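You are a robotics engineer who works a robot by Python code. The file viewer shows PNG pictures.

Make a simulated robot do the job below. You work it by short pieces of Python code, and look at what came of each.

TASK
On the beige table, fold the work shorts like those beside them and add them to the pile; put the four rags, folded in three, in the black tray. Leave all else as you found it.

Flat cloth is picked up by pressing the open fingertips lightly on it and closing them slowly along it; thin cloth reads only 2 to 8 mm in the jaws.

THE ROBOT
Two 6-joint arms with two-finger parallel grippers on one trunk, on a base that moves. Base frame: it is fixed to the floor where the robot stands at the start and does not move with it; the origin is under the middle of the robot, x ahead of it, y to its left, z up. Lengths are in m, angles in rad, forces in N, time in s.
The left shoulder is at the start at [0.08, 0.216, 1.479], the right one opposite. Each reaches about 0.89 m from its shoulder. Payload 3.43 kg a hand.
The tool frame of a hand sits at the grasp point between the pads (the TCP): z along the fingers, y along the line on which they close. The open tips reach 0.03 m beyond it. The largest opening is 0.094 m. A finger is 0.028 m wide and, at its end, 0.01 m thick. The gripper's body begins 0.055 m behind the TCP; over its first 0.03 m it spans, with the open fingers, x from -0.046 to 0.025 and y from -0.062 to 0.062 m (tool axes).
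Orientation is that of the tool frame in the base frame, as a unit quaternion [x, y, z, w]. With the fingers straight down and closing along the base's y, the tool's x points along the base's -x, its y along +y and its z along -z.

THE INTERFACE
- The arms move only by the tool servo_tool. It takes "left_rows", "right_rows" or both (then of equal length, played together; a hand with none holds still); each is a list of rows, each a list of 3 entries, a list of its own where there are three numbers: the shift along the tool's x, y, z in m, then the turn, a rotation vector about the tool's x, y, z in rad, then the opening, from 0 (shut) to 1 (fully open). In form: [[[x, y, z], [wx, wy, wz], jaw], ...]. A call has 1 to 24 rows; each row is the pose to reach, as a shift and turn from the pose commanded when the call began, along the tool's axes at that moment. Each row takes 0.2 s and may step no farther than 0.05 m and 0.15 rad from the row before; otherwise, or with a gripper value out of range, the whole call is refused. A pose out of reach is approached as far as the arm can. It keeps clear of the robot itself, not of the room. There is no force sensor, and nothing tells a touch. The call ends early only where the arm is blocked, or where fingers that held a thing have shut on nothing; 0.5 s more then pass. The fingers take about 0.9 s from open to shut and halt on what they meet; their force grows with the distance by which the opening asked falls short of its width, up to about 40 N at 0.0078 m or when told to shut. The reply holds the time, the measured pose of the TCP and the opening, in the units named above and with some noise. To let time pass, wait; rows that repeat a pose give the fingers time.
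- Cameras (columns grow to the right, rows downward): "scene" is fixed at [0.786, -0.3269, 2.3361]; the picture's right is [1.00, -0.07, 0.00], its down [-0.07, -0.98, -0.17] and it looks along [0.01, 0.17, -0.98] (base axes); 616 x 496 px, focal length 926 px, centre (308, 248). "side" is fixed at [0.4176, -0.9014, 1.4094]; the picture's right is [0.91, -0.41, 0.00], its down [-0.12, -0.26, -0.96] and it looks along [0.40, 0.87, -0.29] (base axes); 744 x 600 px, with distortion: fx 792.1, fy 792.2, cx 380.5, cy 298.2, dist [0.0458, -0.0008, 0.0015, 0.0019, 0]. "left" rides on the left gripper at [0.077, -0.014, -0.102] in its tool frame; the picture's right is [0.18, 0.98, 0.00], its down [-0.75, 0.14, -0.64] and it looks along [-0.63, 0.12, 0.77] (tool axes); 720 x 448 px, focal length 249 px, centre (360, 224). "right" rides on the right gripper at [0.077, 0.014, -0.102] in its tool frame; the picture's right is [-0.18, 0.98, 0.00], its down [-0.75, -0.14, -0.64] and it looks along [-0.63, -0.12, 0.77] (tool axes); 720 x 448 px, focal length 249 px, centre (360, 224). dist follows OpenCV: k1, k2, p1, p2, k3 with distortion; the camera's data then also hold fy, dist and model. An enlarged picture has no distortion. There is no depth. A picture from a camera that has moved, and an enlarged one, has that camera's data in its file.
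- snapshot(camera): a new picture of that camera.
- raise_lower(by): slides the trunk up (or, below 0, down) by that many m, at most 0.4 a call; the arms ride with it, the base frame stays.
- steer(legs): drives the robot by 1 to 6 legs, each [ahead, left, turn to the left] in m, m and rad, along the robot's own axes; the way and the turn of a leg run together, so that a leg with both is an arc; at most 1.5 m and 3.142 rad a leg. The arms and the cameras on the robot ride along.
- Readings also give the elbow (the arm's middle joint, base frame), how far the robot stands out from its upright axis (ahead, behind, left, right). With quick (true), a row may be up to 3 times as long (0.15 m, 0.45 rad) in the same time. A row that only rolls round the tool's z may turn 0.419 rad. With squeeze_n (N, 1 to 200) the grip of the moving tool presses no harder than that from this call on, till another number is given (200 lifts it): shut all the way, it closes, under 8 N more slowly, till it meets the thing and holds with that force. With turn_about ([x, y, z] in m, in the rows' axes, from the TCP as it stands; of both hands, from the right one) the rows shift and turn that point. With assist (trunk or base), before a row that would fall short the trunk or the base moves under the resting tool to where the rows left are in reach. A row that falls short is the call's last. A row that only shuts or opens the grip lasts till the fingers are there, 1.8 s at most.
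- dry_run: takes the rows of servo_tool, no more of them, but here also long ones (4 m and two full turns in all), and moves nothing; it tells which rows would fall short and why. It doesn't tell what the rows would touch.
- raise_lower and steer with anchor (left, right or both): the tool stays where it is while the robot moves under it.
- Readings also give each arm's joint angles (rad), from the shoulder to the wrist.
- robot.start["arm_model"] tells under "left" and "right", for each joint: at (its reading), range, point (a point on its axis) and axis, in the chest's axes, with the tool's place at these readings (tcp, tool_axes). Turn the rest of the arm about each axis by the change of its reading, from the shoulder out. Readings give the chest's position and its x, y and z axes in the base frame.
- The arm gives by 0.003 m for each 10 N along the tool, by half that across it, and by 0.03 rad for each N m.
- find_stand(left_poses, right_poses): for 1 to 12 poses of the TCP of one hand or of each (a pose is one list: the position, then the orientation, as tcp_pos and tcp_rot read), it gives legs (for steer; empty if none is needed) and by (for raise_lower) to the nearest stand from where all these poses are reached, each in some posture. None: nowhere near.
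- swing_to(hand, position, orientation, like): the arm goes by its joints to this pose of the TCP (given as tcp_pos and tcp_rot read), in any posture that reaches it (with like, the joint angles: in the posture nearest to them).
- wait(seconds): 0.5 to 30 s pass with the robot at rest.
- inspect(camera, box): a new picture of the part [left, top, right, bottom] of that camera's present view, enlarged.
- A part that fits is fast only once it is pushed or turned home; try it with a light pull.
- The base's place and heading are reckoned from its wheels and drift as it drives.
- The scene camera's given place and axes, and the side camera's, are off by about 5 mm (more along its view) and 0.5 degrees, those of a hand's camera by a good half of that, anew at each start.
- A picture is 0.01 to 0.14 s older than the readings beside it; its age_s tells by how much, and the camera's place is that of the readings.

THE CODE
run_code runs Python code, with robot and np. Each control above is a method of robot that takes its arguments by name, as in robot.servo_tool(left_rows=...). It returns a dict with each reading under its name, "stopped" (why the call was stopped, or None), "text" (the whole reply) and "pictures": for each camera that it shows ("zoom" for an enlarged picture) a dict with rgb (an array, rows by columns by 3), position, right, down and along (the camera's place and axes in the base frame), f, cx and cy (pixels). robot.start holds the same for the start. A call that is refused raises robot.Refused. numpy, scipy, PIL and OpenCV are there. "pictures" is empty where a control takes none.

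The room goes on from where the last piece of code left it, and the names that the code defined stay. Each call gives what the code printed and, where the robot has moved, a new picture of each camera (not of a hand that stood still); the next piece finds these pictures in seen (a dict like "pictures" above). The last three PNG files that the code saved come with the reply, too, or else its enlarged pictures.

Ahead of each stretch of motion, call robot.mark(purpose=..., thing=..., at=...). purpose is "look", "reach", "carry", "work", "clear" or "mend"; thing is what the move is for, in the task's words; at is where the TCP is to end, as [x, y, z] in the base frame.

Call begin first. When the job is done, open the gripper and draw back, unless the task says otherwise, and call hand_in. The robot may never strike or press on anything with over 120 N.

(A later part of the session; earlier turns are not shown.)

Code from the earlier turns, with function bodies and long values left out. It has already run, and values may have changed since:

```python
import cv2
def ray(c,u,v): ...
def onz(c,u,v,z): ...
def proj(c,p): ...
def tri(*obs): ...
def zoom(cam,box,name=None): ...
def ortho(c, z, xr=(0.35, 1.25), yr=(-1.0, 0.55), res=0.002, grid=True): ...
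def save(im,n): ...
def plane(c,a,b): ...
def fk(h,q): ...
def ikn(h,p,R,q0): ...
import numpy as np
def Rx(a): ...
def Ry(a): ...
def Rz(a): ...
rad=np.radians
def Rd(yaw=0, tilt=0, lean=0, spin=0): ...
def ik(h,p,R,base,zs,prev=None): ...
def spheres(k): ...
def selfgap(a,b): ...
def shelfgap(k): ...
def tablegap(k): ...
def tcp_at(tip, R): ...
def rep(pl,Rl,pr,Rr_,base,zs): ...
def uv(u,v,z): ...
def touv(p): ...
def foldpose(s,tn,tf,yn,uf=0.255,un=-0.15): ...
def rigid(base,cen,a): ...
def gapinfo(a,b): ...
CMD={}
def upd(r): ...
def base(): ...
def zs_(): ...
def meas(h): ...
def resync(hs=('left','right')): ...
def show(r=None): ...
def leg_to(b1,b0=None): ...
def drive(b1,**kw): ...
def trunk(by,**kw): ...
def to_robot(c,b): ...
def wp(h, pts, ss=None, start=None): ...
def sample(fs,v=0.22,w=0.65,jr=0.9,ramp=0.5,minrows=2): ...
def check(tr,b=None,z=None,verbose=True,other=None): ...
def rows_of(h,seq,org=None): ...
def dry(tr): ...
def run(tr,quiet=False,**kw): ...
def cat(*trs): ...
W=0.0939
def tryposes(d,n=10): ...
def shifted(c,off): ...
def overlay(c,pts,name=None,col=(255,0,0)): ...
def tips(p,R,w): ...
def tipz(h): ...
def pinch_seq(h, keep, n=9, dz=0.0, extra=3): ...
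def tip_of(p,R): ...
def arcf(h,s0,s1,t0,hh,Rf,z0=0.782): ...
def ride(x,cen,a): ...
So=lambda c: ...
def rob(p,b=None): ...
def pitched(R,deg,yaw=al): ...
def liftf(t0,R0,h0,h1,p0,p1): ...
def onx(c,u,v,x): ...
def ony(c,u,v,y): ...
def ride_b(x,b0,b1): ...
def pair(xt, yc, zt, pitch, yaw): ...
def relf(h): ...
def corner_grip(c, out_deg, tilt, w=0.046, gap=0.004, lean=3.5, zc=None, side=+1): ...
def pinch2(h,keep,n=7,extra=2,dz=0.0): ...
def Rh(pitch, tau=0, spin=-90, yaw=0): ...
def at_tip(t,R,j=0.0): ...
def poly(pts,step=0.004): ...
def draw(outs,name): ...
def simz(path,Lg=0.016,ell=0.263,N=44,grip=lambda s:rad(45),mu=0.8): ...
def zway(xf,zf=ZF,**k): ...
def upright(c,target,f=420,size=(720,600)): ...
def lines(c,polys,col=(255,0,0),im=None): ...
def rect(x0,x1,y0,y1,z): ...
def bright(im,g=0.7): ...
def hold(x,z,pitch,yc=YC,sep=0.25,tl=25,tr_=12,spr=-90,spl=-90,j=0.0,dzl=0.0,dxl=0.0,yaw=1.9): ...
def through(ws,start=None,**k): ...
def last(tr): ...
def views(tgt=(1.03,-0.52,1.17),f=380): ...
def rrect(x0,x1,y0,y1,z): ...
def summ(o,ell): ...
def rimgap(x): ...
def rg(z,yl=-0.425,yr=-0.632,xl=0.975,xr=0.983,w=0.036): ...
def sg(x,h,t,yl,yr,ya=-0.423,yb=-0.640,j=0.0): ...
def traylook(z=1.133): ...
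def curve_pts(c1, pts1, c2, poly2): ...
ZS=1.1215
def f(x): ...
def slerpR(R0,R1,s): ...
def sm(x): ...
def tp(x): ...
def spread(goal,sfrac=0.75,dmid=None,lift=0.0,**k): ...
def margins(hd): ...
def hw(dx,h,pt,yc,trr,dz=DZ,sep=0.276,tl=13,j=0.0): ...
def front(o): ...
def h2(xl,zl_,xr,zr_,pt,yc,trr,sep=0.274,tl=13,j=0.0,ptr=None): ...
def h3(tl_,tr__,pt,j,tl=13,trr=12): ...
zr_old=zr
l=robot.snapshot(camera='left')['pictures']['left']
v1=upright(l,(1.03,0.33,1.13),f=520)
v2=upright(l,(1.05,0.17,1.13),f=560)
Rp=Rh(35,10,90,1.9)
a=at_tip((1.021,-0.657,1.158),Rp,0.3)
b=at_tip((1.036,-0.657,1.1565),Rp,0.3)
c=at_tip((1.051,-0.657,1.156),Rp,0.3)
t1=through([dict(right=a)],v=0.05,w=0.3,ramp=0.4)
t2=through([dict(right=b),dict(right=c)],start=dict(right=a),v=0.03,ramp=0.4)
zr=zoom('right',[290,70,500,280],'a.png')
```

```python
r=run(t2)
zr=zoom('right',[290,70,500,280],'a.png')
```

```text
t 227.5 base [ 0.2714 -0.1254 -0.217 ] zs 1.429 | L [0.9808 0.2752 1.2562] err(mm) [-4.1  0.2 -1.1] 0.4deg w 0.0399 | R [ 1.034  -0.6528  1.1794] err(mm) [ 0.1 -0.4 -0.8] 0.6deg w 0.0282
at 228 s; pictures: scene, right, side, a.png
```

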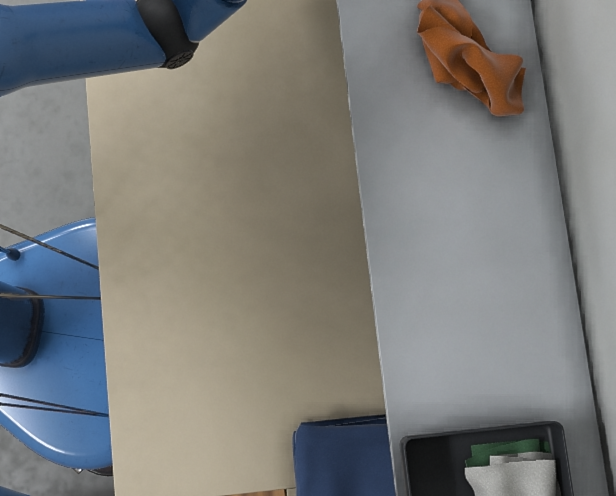

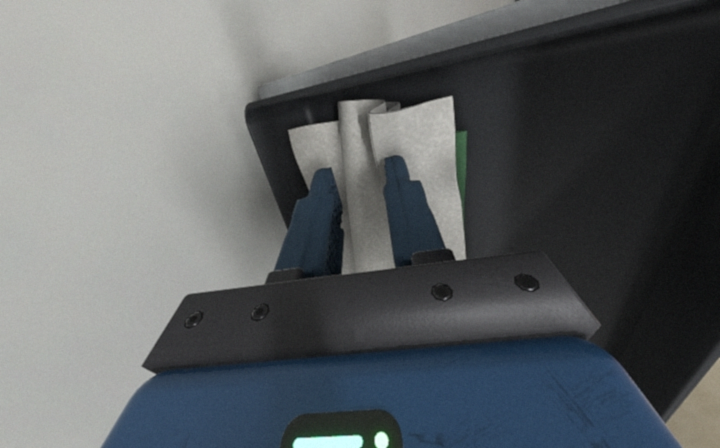

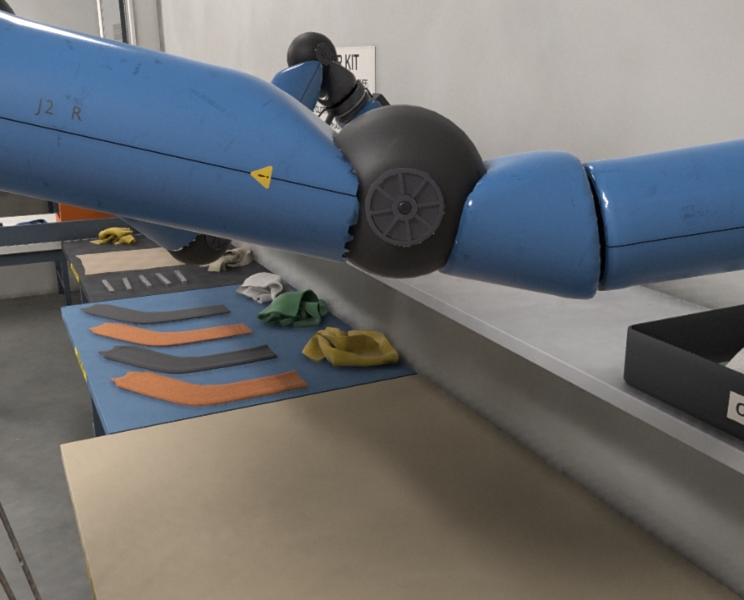

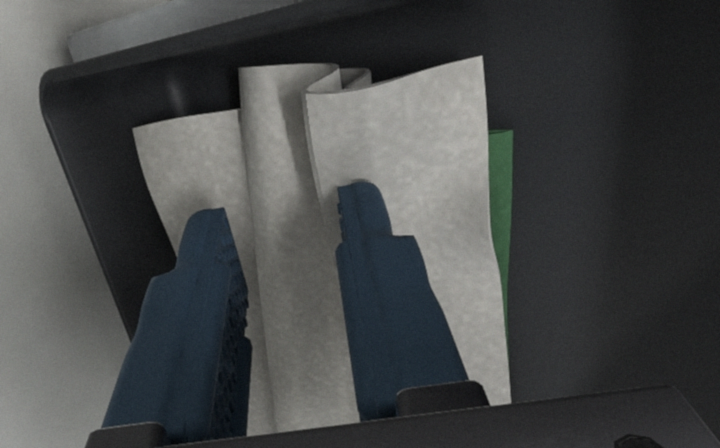

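```python
zr_old=zr
a=at_tip((1.053,-0.657,1.174),Rh(39,11,90,1.9),0.3);b=at_tip((1.066,-0.660,1.192),Rh(50,12,90,1.9),0.3)
t1=through([dict(right=a),dict(right=b)],v=0.05,w=0.3,ramp=0.4)
check(t1);print(min(rimgap(x) for x in t1['right']))
r=run(t1)
zr=zoom('right',[290,70,500,280],'a.png')
```

```text
7 rows {'self': (0.358, 2), 'Rreach': (0.011, 0), 'Rlim': (0.545, 0), 'Rshelf': (0.034, 0), 'Rtable': (0.42, 0), 'Rsing': (1.019, 6), 'R-dq': (-0.088, 2)}
0.029116964022719242
t 229.4 base [ 0.2714 -0.1254 -0.217 ] zs 1.429 | L [0.9808 0.2751 1.2562] err(mm) [-4.1  0.1 -1.1] 0.4deg w 0.0399 | R [ 1.0439 -0.6545  1.2102] err(mm) [ 0.6  0.  -0.7] 0.4deg w 0.0282
at 229 s; pictures: scene, right, side, a.png
```

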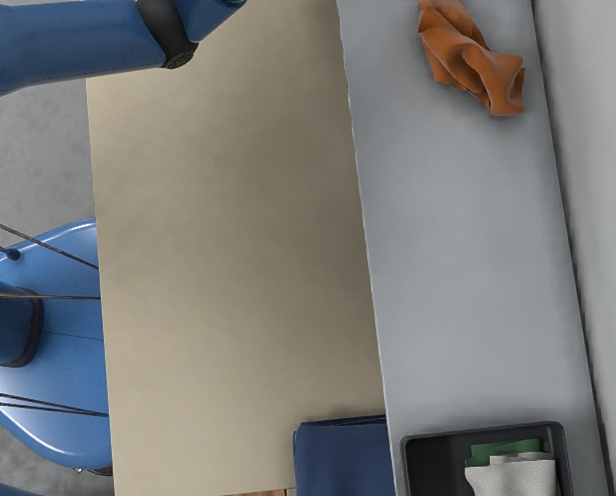

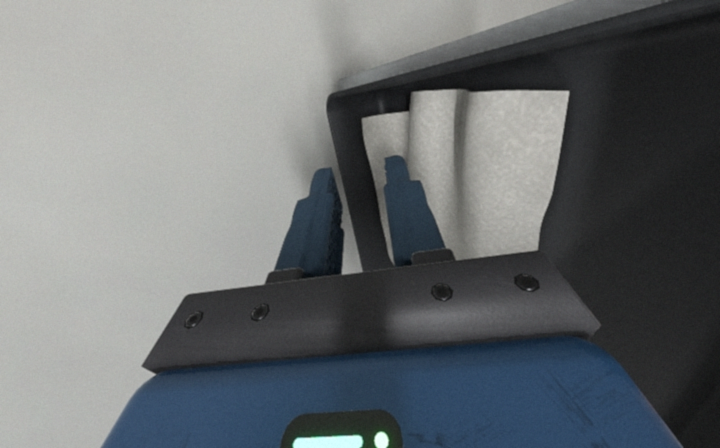

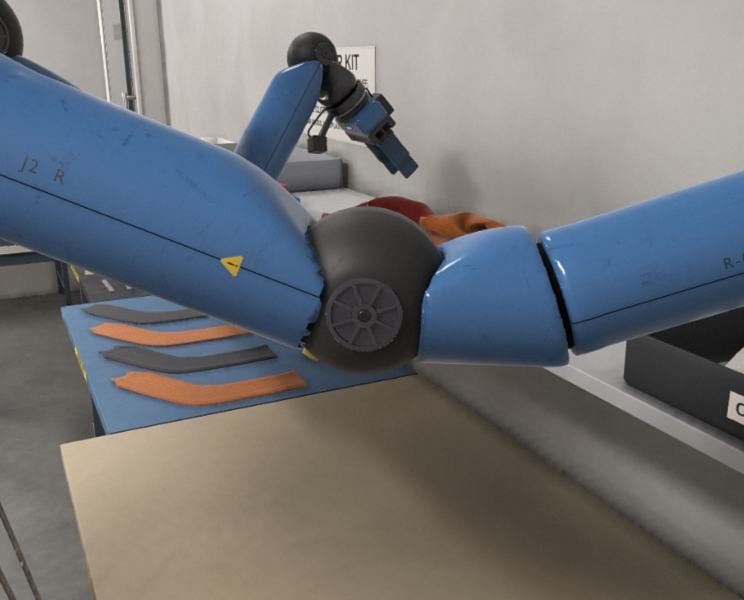

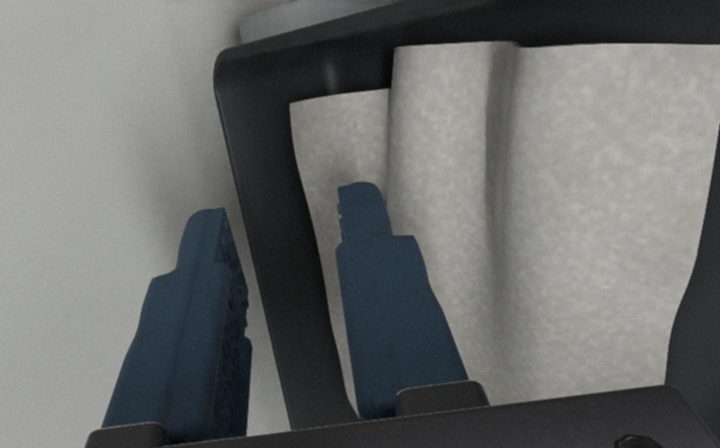

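```python
r_=robot.snapshot(camera='right')['pictures']['right']
print('far',tri((zr_old,239,67),(zr,395,47)),'free',tri((zr_old,133,128),(zr,289,102)))
for z in (1.132,1.14,1.15):
    print(z,[onz(r_,u,v,z).round(3) for u,v in [(570,91),(563,150),(552,195),(541,228),(538,250)]],'valley',onz(zr,500,100,z).round(3))
```

```text
far (array([ 1.0149, -0.7072,  1.2002]), [0.0008, 0.0008]) free (array([ 1.0409, -0.6998,  1.2028]), [0.0003, 0.0003])
1.132 [array([ 0.987, -0.696,  1.132]), array([ 0.985, -0.671,  1.132]), array([ 0.985, -0.649,  1.132]), array([ 0.987, -0.629,  1.132]), array([ 0.986, -0.614,  1.132])] valley [ 1.038 -0.687  1.132]
1.14 [array([ 0.985, -0.697,  1.14 ]), array([ 0.983, -0.674,  1.14 ]), array([ 0.983, -0.652,  1.14 ]), array([ 0.985, -0.633,  1.14 ]), array([ 0.984, -0.62 ,  1.14 ])] valley [ 1.033 -0.688  1.14 ]
1.15 [array([ 0.982, -0.698,  1.15 ]), array([ 0.98 , -0.676,  1.15 ]), array([ 0.981, -0.657,  1.15 ]), array([ 0.982, -0.639,  1.15 ]), array([ 0.981, -0.626,  1.15 ])] valley [ 1.027 -0.69   1.15 ]
at 229 s; pictures: none, as the robot has not moved
```

```python
Rp=Rh(50,12,90,1.9)
a=at_tip((1.063,-0.660,1.161),Rp,0.3);b=at_tip((1.090,-0.660,1.1595),Rp,0.3)
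t1=through([dict(right=a)],v=0.05,w=0.3,ramp=0.4)
t2=through([dict(right=b)],start=dict(right=a),v=0.03,ramp=0.4)
check(cat(t1,t2));print([round(rimgap(x),3) for x in t1['right']+t2['right']])
if 'every row' in dry(cat(t1,t2))['text']:
    robot.mark(purpose="mend",thing="white rag",at=[float(v) for v in b[0]])
    r=run(cat(t1,t2))
zr=zoom('right',[290,60,600,280],'a.png')
```

```text
13 rows {'self': (0.358, 7), 'Rreach': (0.009, 12), 'Rlim': (0.502, 12), 'Rshelf': (0.031, 12), 'Rtable': (0.394, 12), 'Rsing': (0.8, 12), 'R-dq': (-0.061, 10)}
[0.029, 0.029, 0.029, 0.024, 0.019, 0.017, 0.018, 0.02, 0.016, 0.011, 0.006, 0.003, 0.002]
DRY: every row is in reach
t 232.4 base [ 0.2714 -0.1254 -0.217 ] zs 1.429 | L [0.9808 0.2752 1.2562] err(mm) [-4.1  0.2 -1.1] 0.4deg w 0.0399 | R [ 1.0675 -0.6554  1.1785] err(mm) [ 0.2 -0.9  0.1] 0.4deg w 0.0282
at 232 s; pictures: scene, right, side, a.png
```

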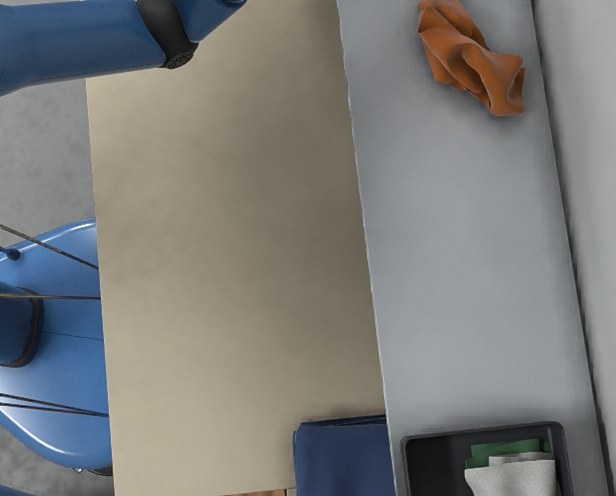

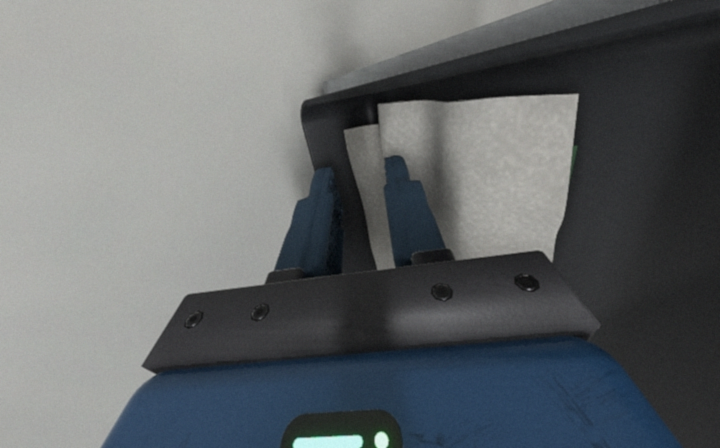

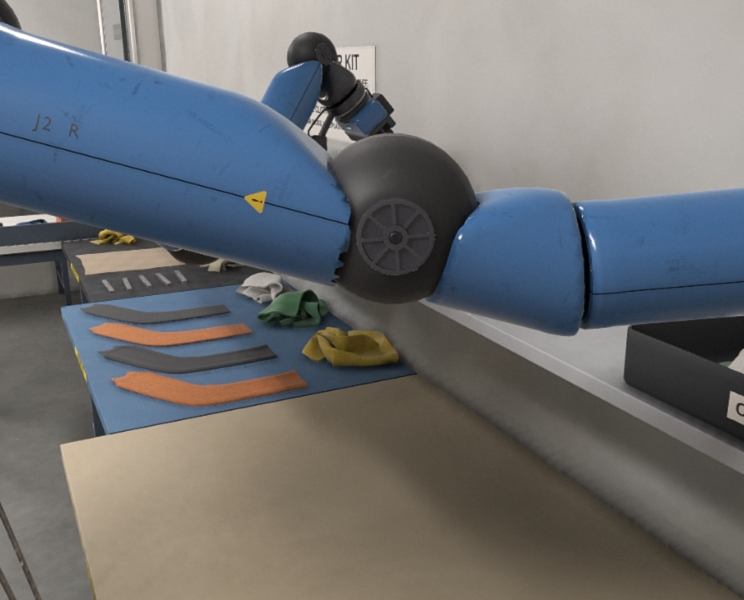

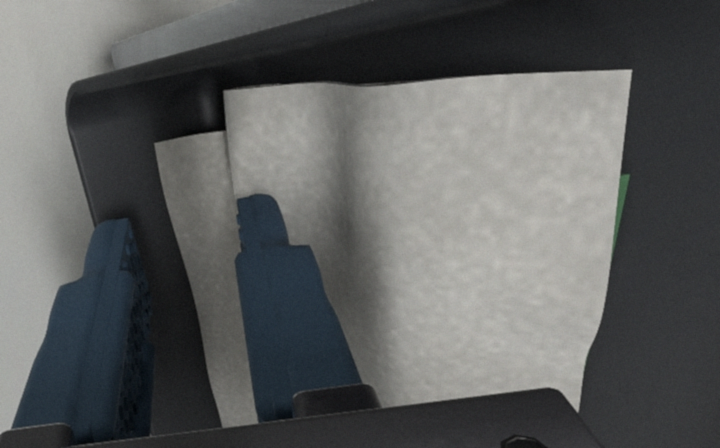

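```python
r_=robot.snapshot(camera='right')['pictures']['right']
print([onz(r_,u,v,1.142).round(3) for u,v in [(579,94),(572,160),(565,215),(555,255)]],'far',onz(r_,378,103,1.141))
lo=zoom('left',[230,0,370,90],'a.png');lr=zoom('left',[340,0,480,130],'b.png');lr2=zoom('left',[440,0,720,160],'c.png')
```

```text
[array([ 0.997, -0.7  ,  1.142]), array([ 0.995, -0.681,  1.142]), array([ 0.993, -0.661,  1.142]), array([ 0.993, -0.644,  1.142])] far [ 1.0869 -0.7028  1.141 ]
at 232 s; pictures: a.png, b.png, c.png
```

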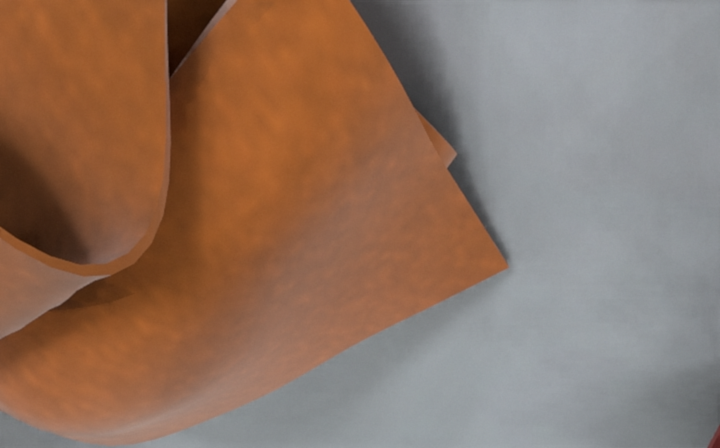

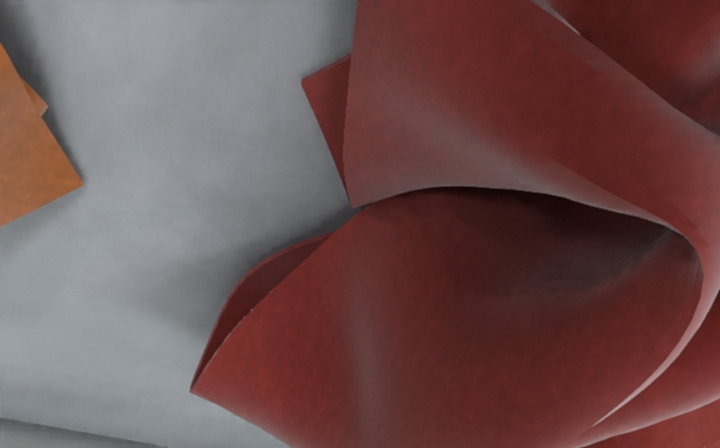

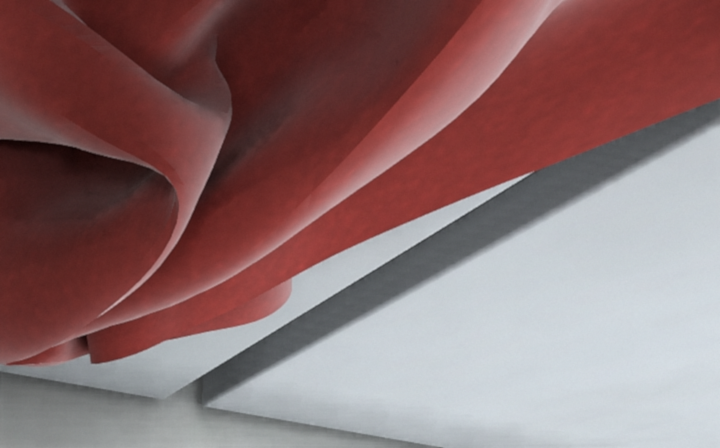

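```python
for z in (1.1215,1.13):
    print(z,[onz(lo,u,v,z).round(4) for u,v in [(508,267),(447,168),(400,80),(352,0),(400,322),(300,378),(140,445),(457,155)]])
zo=So(zoom('scene',[410,0,500,60],'a.png'))
print(proj(zo,np.array([onz(lo,508,267,1.1215)])))
print('edge far',curve_pts(lo,[(300,378),(220,418),(140,445),(60,432)],zo,[(345,0),(385,55),(420,130),(445,190),(440,260)]))
```

```text
1.1215 [array([1.0342, 0.2411, 1.1215]), array([1.0189, 0.2318, 1.1215]), array([1.007 , 0.2257, 1.1215]), array([0.9977, 0.2202, 1.1215]), array([1.0509, 0.2231, 1.1215]), array([1.0701, 0.2037, 1.1215]), array([1.1001, 0.1676, 1.1215]), array([1.0164, 0.2333, 1.1215])]
1.13 [array([1.0247, 0.2421, 1.13  ]), array([1.0102, 0.2333, 1.13  ]), array([0.999 , 0.2275, 1.13  ]), array([0.9902, 0.2223, 1.13  ]), array([1.0405, 0.225 , 1.13  ]), array([1.0587, 0.2067, 1.13  ]), array([1.087 , 0.1725, 1.13  ]), array([1.0078, 0.2347, 1.13  ])]
[[274.2027 -88.1513]]
edge far [[1.0431 0.2107 1.1415 0.    ]
 [1.0458 0.1991 1.1494 0.    ]
 [1.0485 0.187  1.1551 0.    ]
 [1.0543 0.1722 1.1519 0.    ]]
at 232 s; pictures: a.png
```

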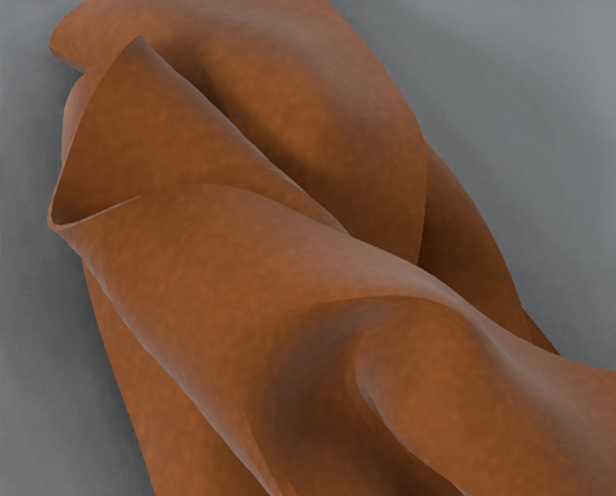

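```python
co=np.array([1.0342,0.2411,1.1215])
G=corner_grip(co,60,26,w=0.029,gap=0.012,lean=3.5,zc=ZS-0.002,side=+1)
print(G[0],tp(G))
hov=(G[0]+[-0.006,0.003,0.04],G[1],G[2])
L0=CMD['left']
def mix(a,b,s): return (a[0]+(b[0]-a[0])*s,slerpR(a[1],b[1],s),a[2]+(b[2]-a[2])*s)
ws=[dict(left=mix(L0,hov,0.08),right=at_tip((1.086,-0.66,1.19),Rh(50,12,90,1.9),0.3)),
    dict(left=mix(L0,hov,0.4),right=at_tip((1.0,-0.58,1.27),Rh(60,3,90),0.38)),
    dict(left=hov,right=at_tip((0.865,-0.30,1.32),Rh(85,-22,90),0.5))]
tr=through(ws,v=0.2,w=0.6,ramp=0.7)
check(tr);print([round(rimgap(x),3) for x in tr['right'][:8]],[tp(x).round(3) for x in tr['right'][:4]])
check(dict(left=[G,G]))
```

```text
[1.0335 0.241  1.1525] [1.044  0.233  1.1256]
16 rows {'self': (0.346, 15), 'Lreach': (0.076, 15), 'Llim': (0.163, 15), 'Lshelf': (0.041, 15), 'Ltable': (0.35, 0), 'Lsing': (1.774, 0), 'Rreach': (0.01, 0), 'Rlim': (0.303, 15), 'Rshelf': (0.039, 0), 'Rtable': (0.259, 15), 'Rsing': (0.828, 0), 'L-dq': (-0.049, 12), 'R-dq': (-0.255, 3)}
[0.01, 0.028, 0.038, 0.063, 0.069, 0.079, 0.084, 0.086] [array([ 1.09 , -0.66 ,  1.167]), array([ 1.087, -0.66 ,  1.186]), array([ 1.076, -0.654,  1.212]), array([ 1.054, -0.635,  1.236])]
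2 rows {'self': (0.36, 1), 'Lreach': (0.067, 0), 'Llim': (0.255, 1), 'Lshelf': (0.001, 0), 'Ltable': (0.398, 0), 'Lsing': (1.752, 0), 'L-dq': (-0.0, 1)}
at 232 s; pictures: none, as the robot has not moved
```

```python
if 'every row' in dry(tr)['text']:
    robot.mark(purpose="reach",thing="orange rag",at=[float(v) for v in G[0]])
    r=run(tr)
lo2=zoom('left',[270,70,450,210],'a.png')
```

```text
DRY: every row is in reach
t 235.9 base [ 0.2714 -0.1254 -0.217 ] zs 1.429 | L [1.0234 0.2451 1.1917] err(mm) [-4.1  1.1 -0.8] 0.4deg w 0.0300 | R [ 0.838  -0.3107  1.3207] err(mm) [ 0.7  0.5 -1.7] 0.3deg w 0.0462
at 236 s; pictures: scene, right, left, side, a.png
```

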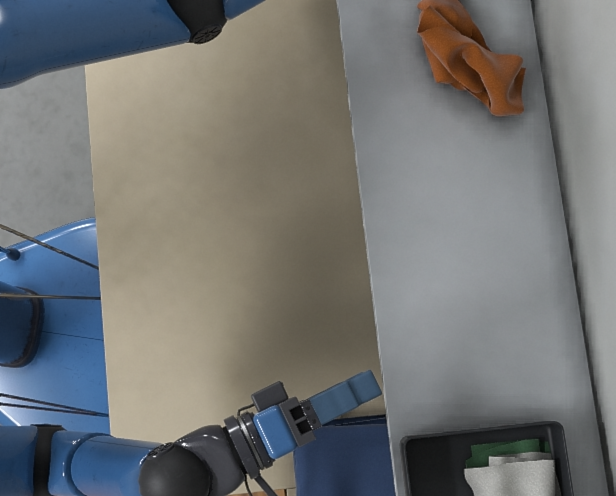

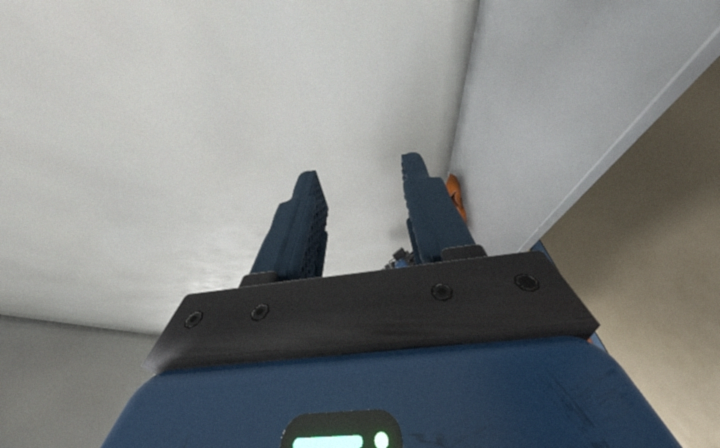

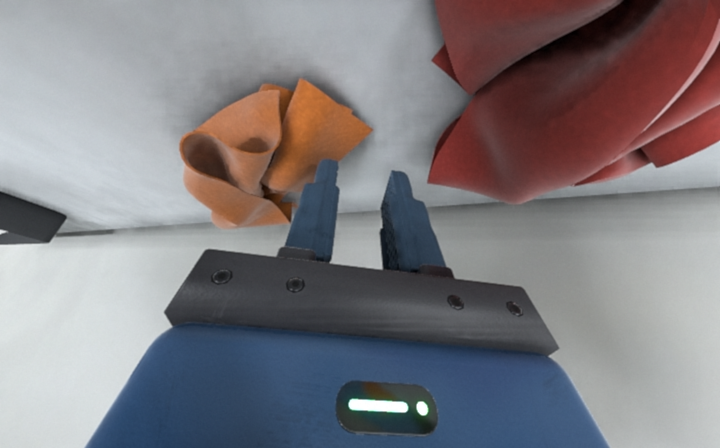

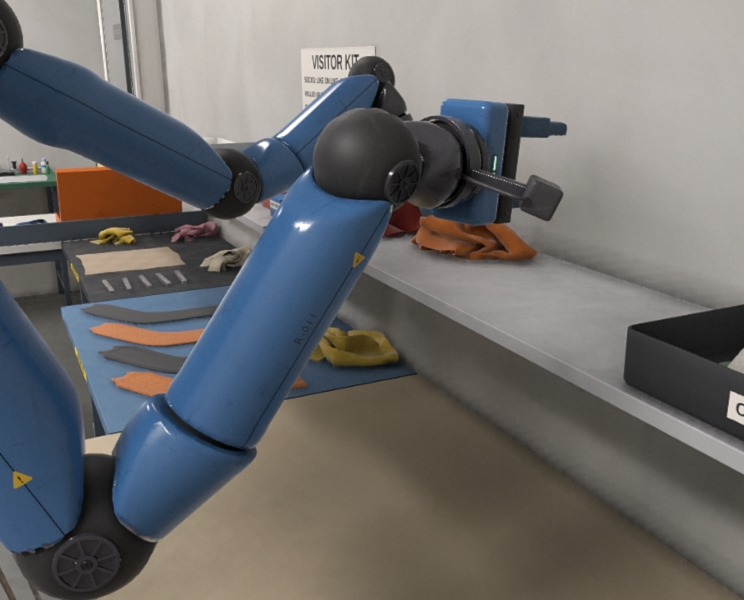

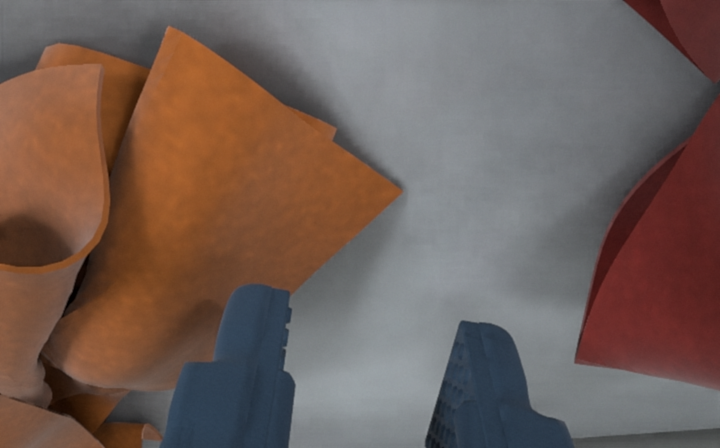

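```python
print('corner',tri((lo,508,267),(lo2,402,190)),'hidden',tri((lo,457,155),(lo2,336,129)), onz(lo2,402,190,1.1215))
print('edge near',onz(lo2,168,27,1.13))
lpic=robot.snapshot(camera='left')['pictures']['left'];lR2=lpic
print('red corner',tri((lr,301,81),(lpic,431,60)),'red tip',tri((lr,190,390),(lpic,428,182)))
```

```text
corner (array([1.0303, 0.2416, 1.1248]), [0.0002, 0.0002]) hidden (array([1.0129, 0.2339, 1.125 ]), [0.0, 0.0]) [1.033  0.2404 1.1215]
edge near [0.9839 0.2159 1.13  ]
red corner (array([0.9951, 0.2819, 1.1243]), [0.0002, 0.0002]) red tip (array([1.0609, 0.2737, 1.1487]), [0.0005, 0.0005])
at 236 s; pictures: none, as the robot has not moved
```

```python
G=corner_grip(np.array([1.0317,0.2421,1.1215]),60,26,w=0.029,gap=0.013,lean=3.5,zc=ZS-0.002,side=+1)
tr=through([dict(left=(G[0]+[0,0,0.012],G[1],G[2])),dict(left=G)],v=0.05,ramp=0.4)
r=run(tr)
lo3=zoom('left',[290,100,430,210],'a.png')
```

```text
t 237.6 base [ 0.2714 -0.1254 -0.217 ] zs 1.429 | L [1.0266 0.2436 1.1543] err(mm) [-4.9  0.8  1.8] 0.4deg w 0.0297 | R [ 0.8371 -0.3114  1.3213] err(mm) [-0.2 -0.2 -1.1] 0.2deg w 0.0462
at 238 s; pictures: scene, left, side, a.png
```

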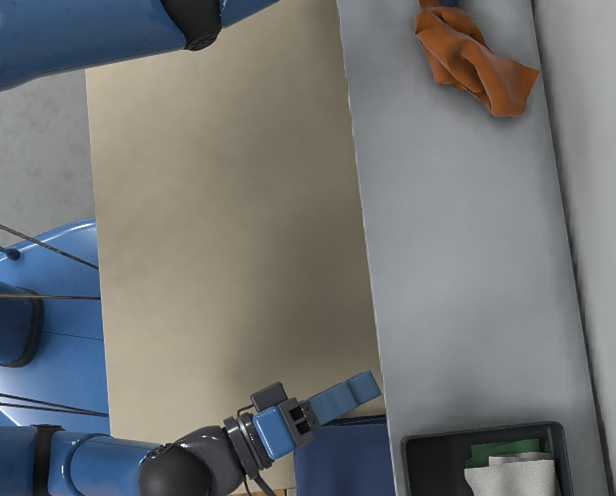

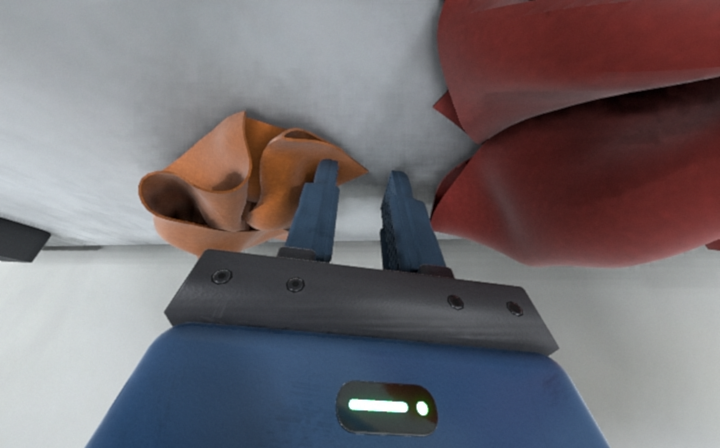

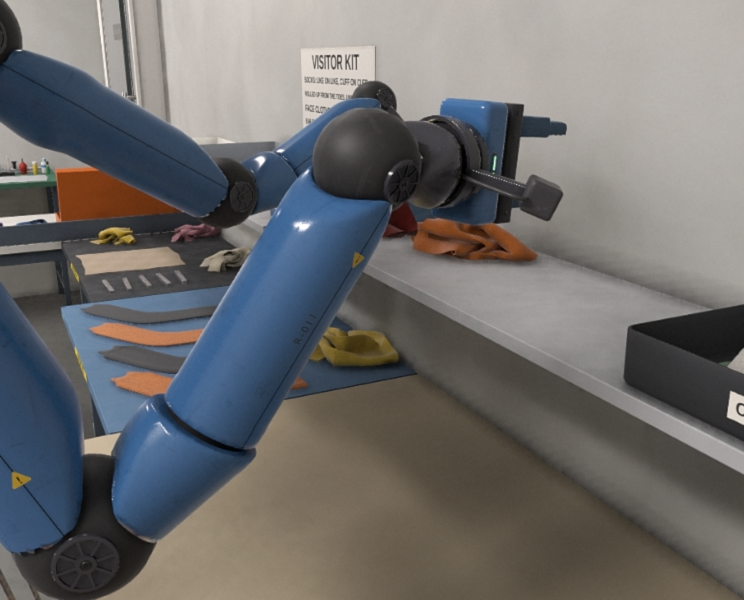

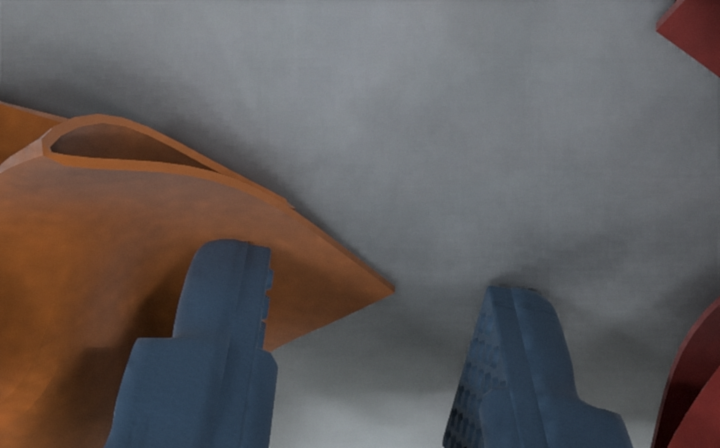

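```python
r=run(dict(left=pinch2('left',-1,n=6)))
lo3=zoom('left',[290,100,430,210],'a.png')
```

```text
t 239.7 base [ 0.2714 -0.1253 -0.217 ] zs 1.429 | L [1.0205 0.2331 1.155 ] err(mm) [-4.5  1.5  2.1] 0.7deg w 0.0000 | R [ 0.8373 -0.311   1.3213] err(mm) [ 0.   0.2 -1.1] 0.2deg w 0.0462
at 240 s; pictures: scene, left, side, a.png
```

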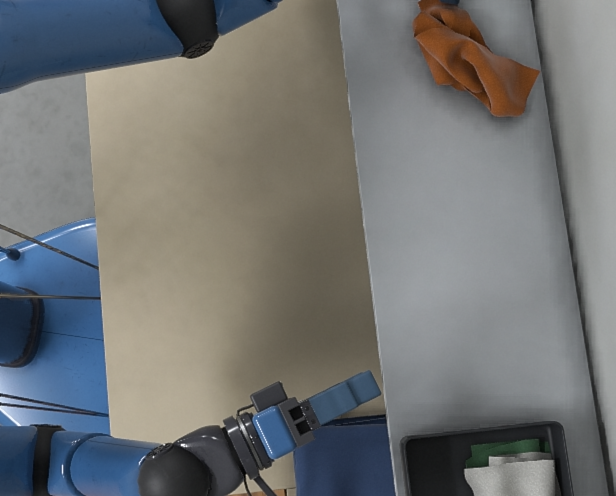

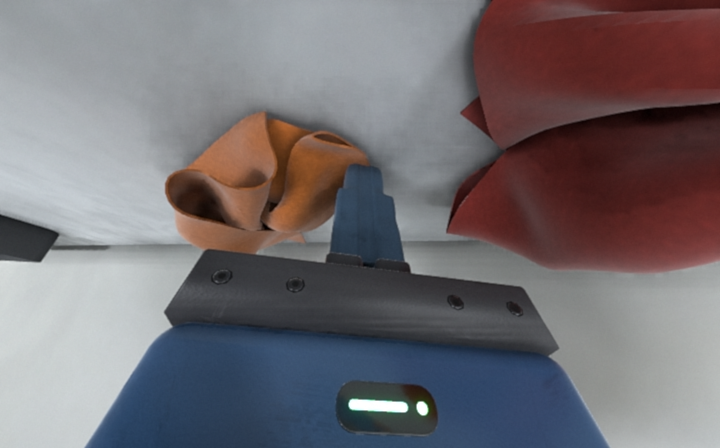

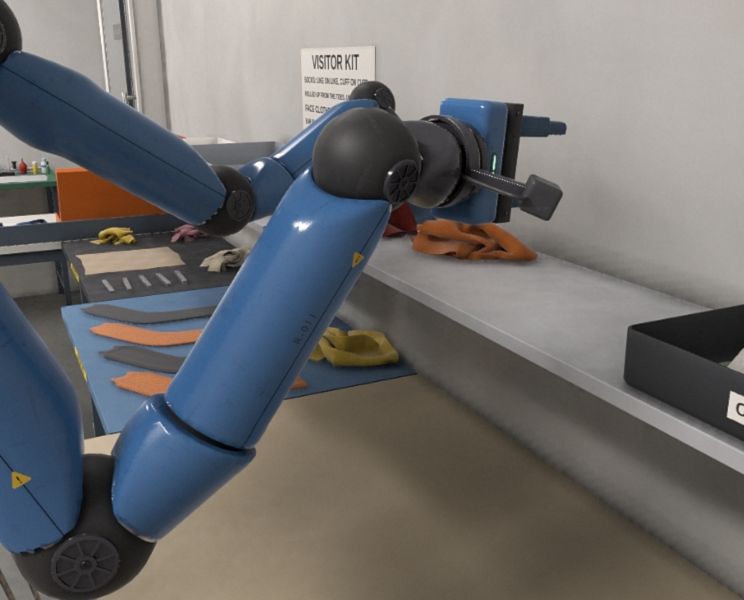

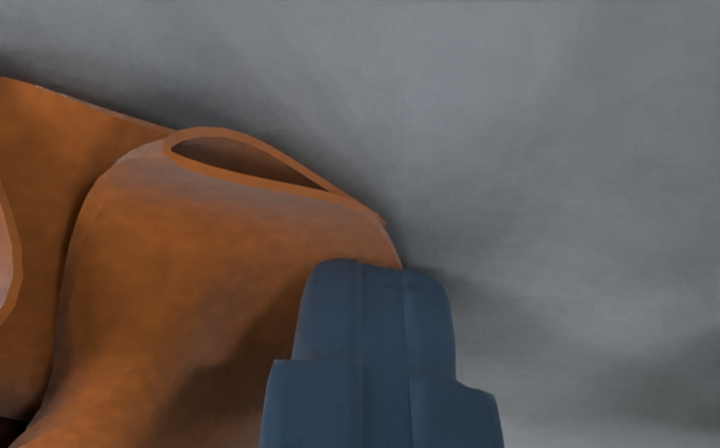

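```python
zo=So(zoom('scene',[405,0,555,125],'a.png'))
zo2=So(zoom('side',[400,200,550,280],'b.png'))
for tl_ in (5,10,15,20):
  for od in (75,90):
    g=corner_grip(np.array([1.035,0.2421,1.1215]),od,tl_,w=0.026,gap=0.008,lean=8,zc=ZS-0.002,side=+1)
    o=check(dict(left=[g,(g[0]+[0,0,0.02],g[1],g[2])]),verbose=False);print(tl_,od,o['Lreach'],o['Llim'])
```

```text
5 75 (0.013, 0) (0.181, 1)
5 90 (0.021, 0) (0.172, 1)
10 75 (0.025, 0) (0.183, 1)
10 90 (0.035, 0) (0.187, 1)
15 75 (0.042, 0) (0.182, 1)
15 90 (0.053, 0) (0.196, 1)
20 75 (0.058, 0) (0.201, 1)
20 90 (0.072, 0) (0.223, 1)
at 240 s; pictures: a.png, b.png
```

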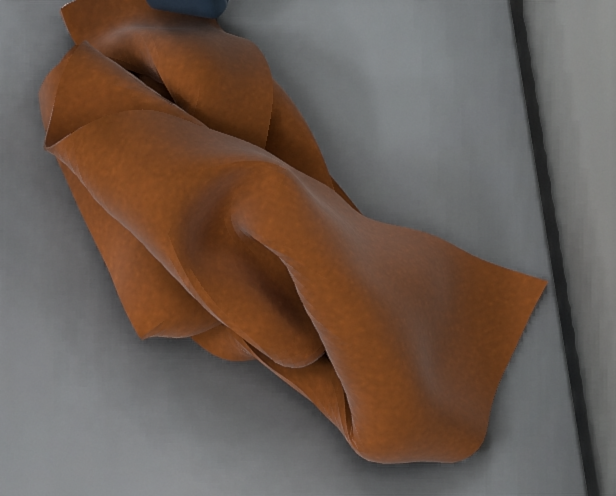

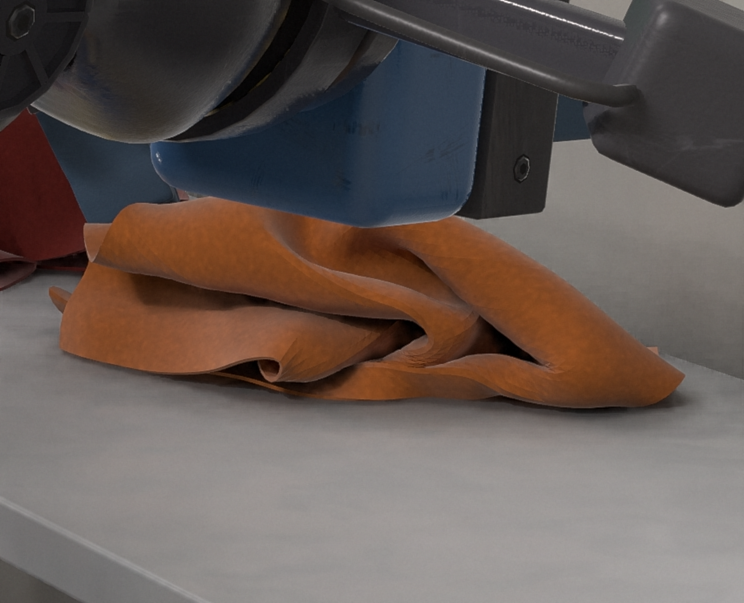

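```python
G=corner_grip(np.array([1.0295,0.2412,1.1215]),86,8,w=0.027,gap=0.011,lean=6,zc=ZS-0.002,side=+1)
L0=CMD['left']
hov=(G[0]+[0,0,0.022],G[1],G[2])
w1=mix(L0,hov,0.15);w1=(w1[0]+[0,0,0.011],w1[1],0.03)
tr=through([dict(left=w1),dict(left=hov)],v=0.06,w=0.5,ramp=0.4)
check(tr)
if 'every row' in dry(tr)['text']:
    robot.mark(purpose="mend",thing="orange rag",at=[float(v) for v in G[0]])
    r=run(tr)
lo4=zoom('left',[280,80,440,210],'a.png')
```

```text
8 rows {'self': (0.343, 0), 'Lreach': (0.036, 7), 'Llim': (0.15, 5), 'Lshelf': (0.005, 0), 'Ltable': (0.39, 0), 'Lsing': (1.794, 0), 'L-dq': (-0.072, 2)}
DRY: every row is in reach
t 242.2 base [ 0.2714 -0.1254 -0.217 ] zs 1.429 | L [1.0339 0.2424 1.1718] err(mm) [-4.3  1.  -1.2] 0.4deg w 0.0279 | R [ 0.8382 -0.3109  1.3209] err(mm) [ 0.9  0.3 -1.5] 0.2deg w 0.0462
at 242 s; pictures: scene, left, side, a.png
```

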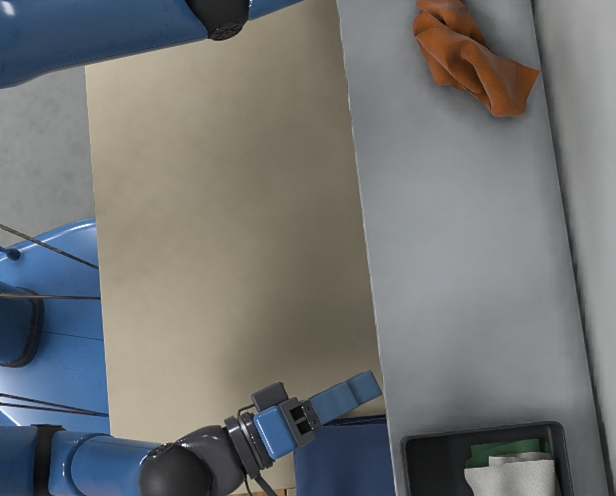

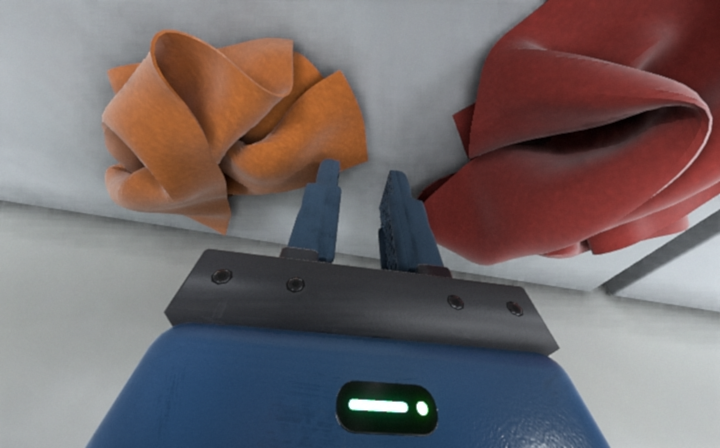

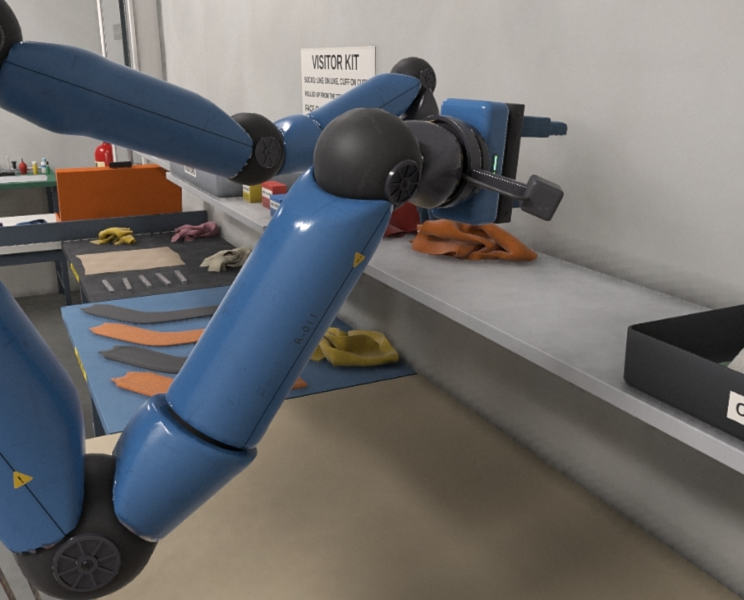

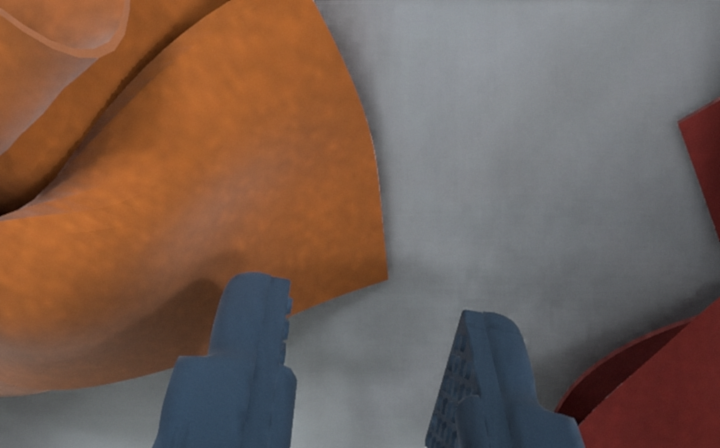

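```python
for z in (1.1235,1.128,1.133): print(z,[onz(lo4,u,v,z).round(4) for u,v in [(388,278),(380,190),(360,100),(315,0),(295,314),(180,372)]])
print('red corner check',onz(lo4,679,122,1.1243))
def fingers_overlay(cam,g,err=(-0.0043,0.001,0)):
    p,R,j=g;p=p+np.array(err);im=cam['rgb'].copy();w=j*W/2
    for s in (-1,1):
        P=np.array([p+R@np.array([a,s*(w+b),0.03]) for a,b in [(-0.012,0),(0.012,0),(0.012,0.008),(-0.012,0.008)]])
        uv=proj(cam,P).astype(np.int32);cv2.polylines(im,[uv.reshape(-1,1,2)],True,(0,255,0),1)
    return im
save(fingers_overlay(lo4,G),'a.png')
```

```text
1.1235 [array([1.0329, 0.2409, 1.1235]), array([1.016 , 0.237 , 1.1235]), array([1.0016, 0.2317, 1.1235]), array([0.9883, 0.2232, 1.1235]), array([1.0447, 0.224 , 1.1235]), array([1.0648, 0.2003, 1.1235])]
1.128 [array([1.0301, 0.2409, 1.128 ]), array([1.0137, 0.2372, 1.128 ]), array([0.9997, 0.232 , 1.128 ]), array([0.9868, 0.2239, 1.128 ]), array([1.0414, 0.2246, 1.128 ]), array([1.0609, 0.2017, 1.128 ])]
1.133 [array([1.0269, 0.241 , 1.133 ]), array([1.0111, 0.2374, 1.133 ]), array([0.9976, 0.2324, 1.133 ]), array([0.9852, 0.2246, 1.133 ]), array([1.0378, 0.2253, 1.133 ]), array([1.0565, 0.2032, 1.133 ])]
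red corner check [0.9959 0.2813 1.1243]
at 242 s; pictures: a.png
```

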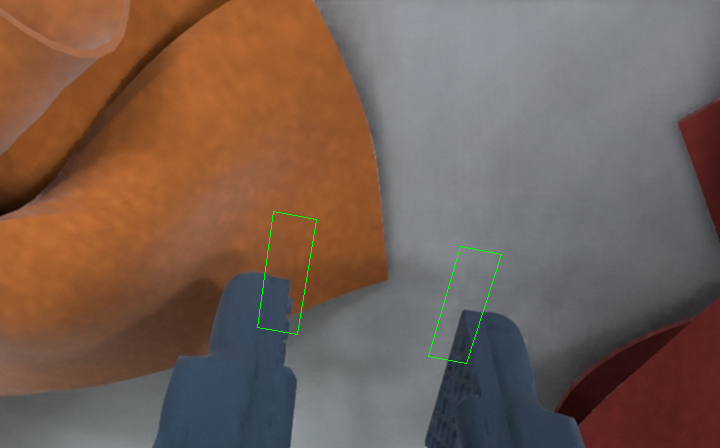

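```python
G=(G[0]+[0.003,0.0,0.0],G[1],G[2])
tr=through([dict(left=G)],v=0.04,ramp=0.4)
robot.mark(purpose="reach",thing="orange rag",at=[float(v) for v in G[0]])
r=run(tr)
lo5=zoom('left',[300,120,420,210],'a.png')
r=run(dict(left=pinch2('left',-1,n=7)))
lo6=zoom('left',[300,120,420,210],'b.png')
```

```text
t 243.5 base [ 0.2714 -0.1254 -0.217 ] zs 1.429 | L [1.0362 0.2425 1.1539] err(mm) [-5.   1.1  2.9] 0.4deg w 0.0279 | R [ 0.8369 -0.3115  1.3214] err(mm) [-0.4 -0.3 -1. ] 0.2deg w 0.0462
t 245.3 base [ 0.2714 -0.1253 -0.217 ] zs 1.429 | L [1.0354 0.2307 1.1532] err(mm) [-4.9  1.3  1.8] 0.6deg w 0.0018 | R [ 0.8372 -0.3112  1.3213] err(mm) [-0.1  0.  -1.1] 0.2deg w 0.0462
at 245 s; pictures: scene, left, side, a.png, b.png
```

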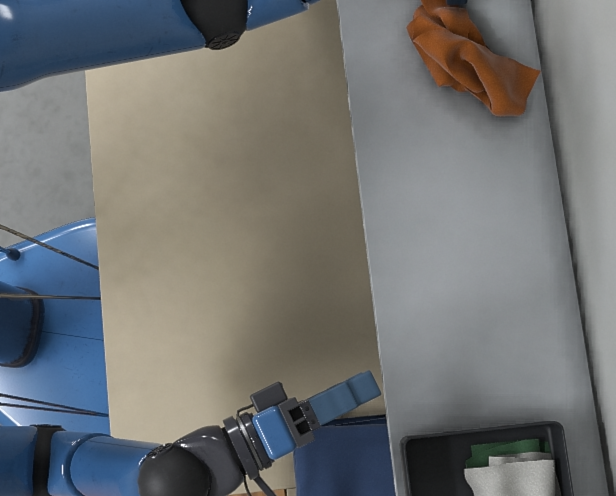

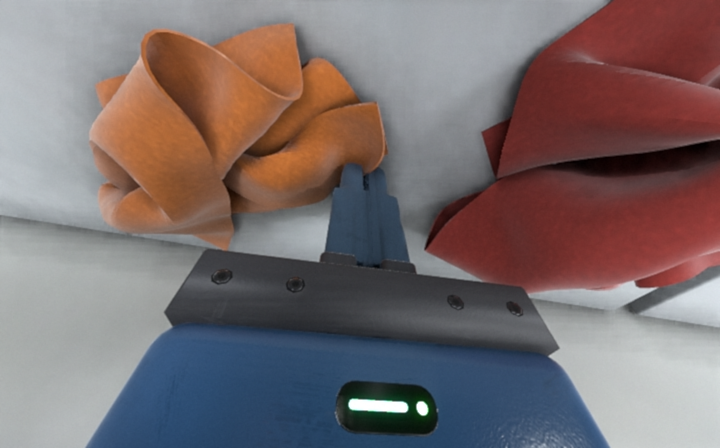

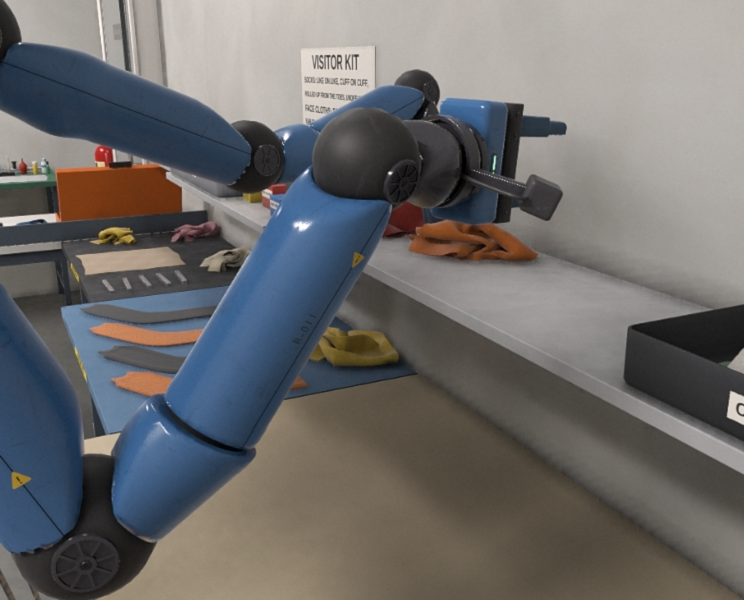

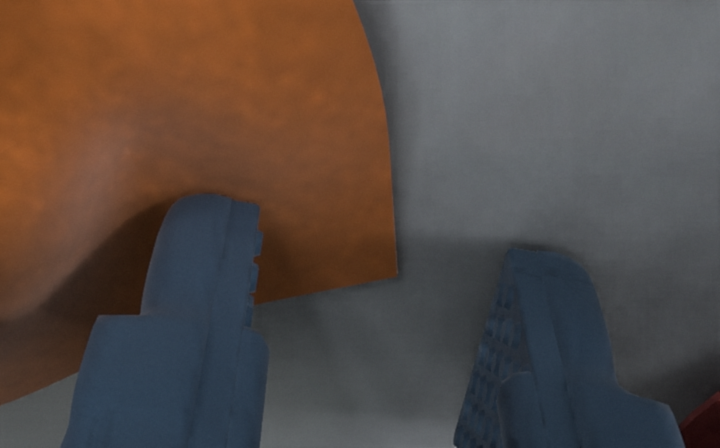

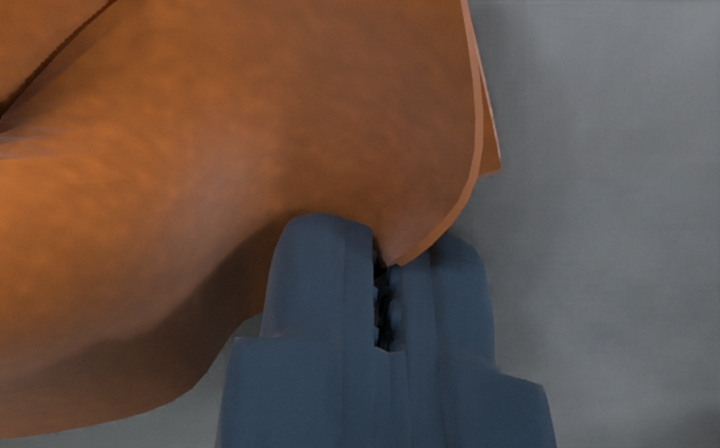

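```python
L0=CMD['left']
gl=at_tip((1.02,-0.12,1.56),Rh(64,15,90),0)
ws=[dict(left=at_tip((1.04,0.215,1.17),Rd(-3,20,-3),0)),
    dict(left=at_tip((1.04,0.16,1.33),Rz(rad(-3))@Ry(rad(-47))@Rd(18),0)),
    dict(left=at_tip((1.035,0.06,1.50),Rz(rad(-7))@Ry(rad(-62))@Rd(50),0)),
    dict(left=gl)]
tr=through(ws,v=0.18,w=0.6,ramp=0.7)
check(tr)
if 'every row' in dry(tr)['text']:
    robot.mark(purpose="carry",thing="orange rag",at=[float(v) for v in gl[0]])
    r=run(tr)
```

```text
22 rows {'self': (0.202, 21), 'Lreach': (0.042, 0), 'Llim': (0.087, 16), 'Lshelf': (0.004, 0), 'Ltable': (0.388, 5), 'Lsing': (1.829, 0), 'L-dq': (-0.166, 2)}
DRY: every row is in reach
t 250.1 base [ 0.2714 -0.1253 -0.217 ] zs 1.429 | L [ 0.9928 -0.1116  1.5721] err(mm) [-1.2  0.6 -0.6] 0.2deg w 0.0018 | R [ 0.8383 -0.311   1.3208] err(mm) [ 1.   0.2 -1.6] 0.2deg w 0.0462
at 250 s; pictures: scene, left, side
```

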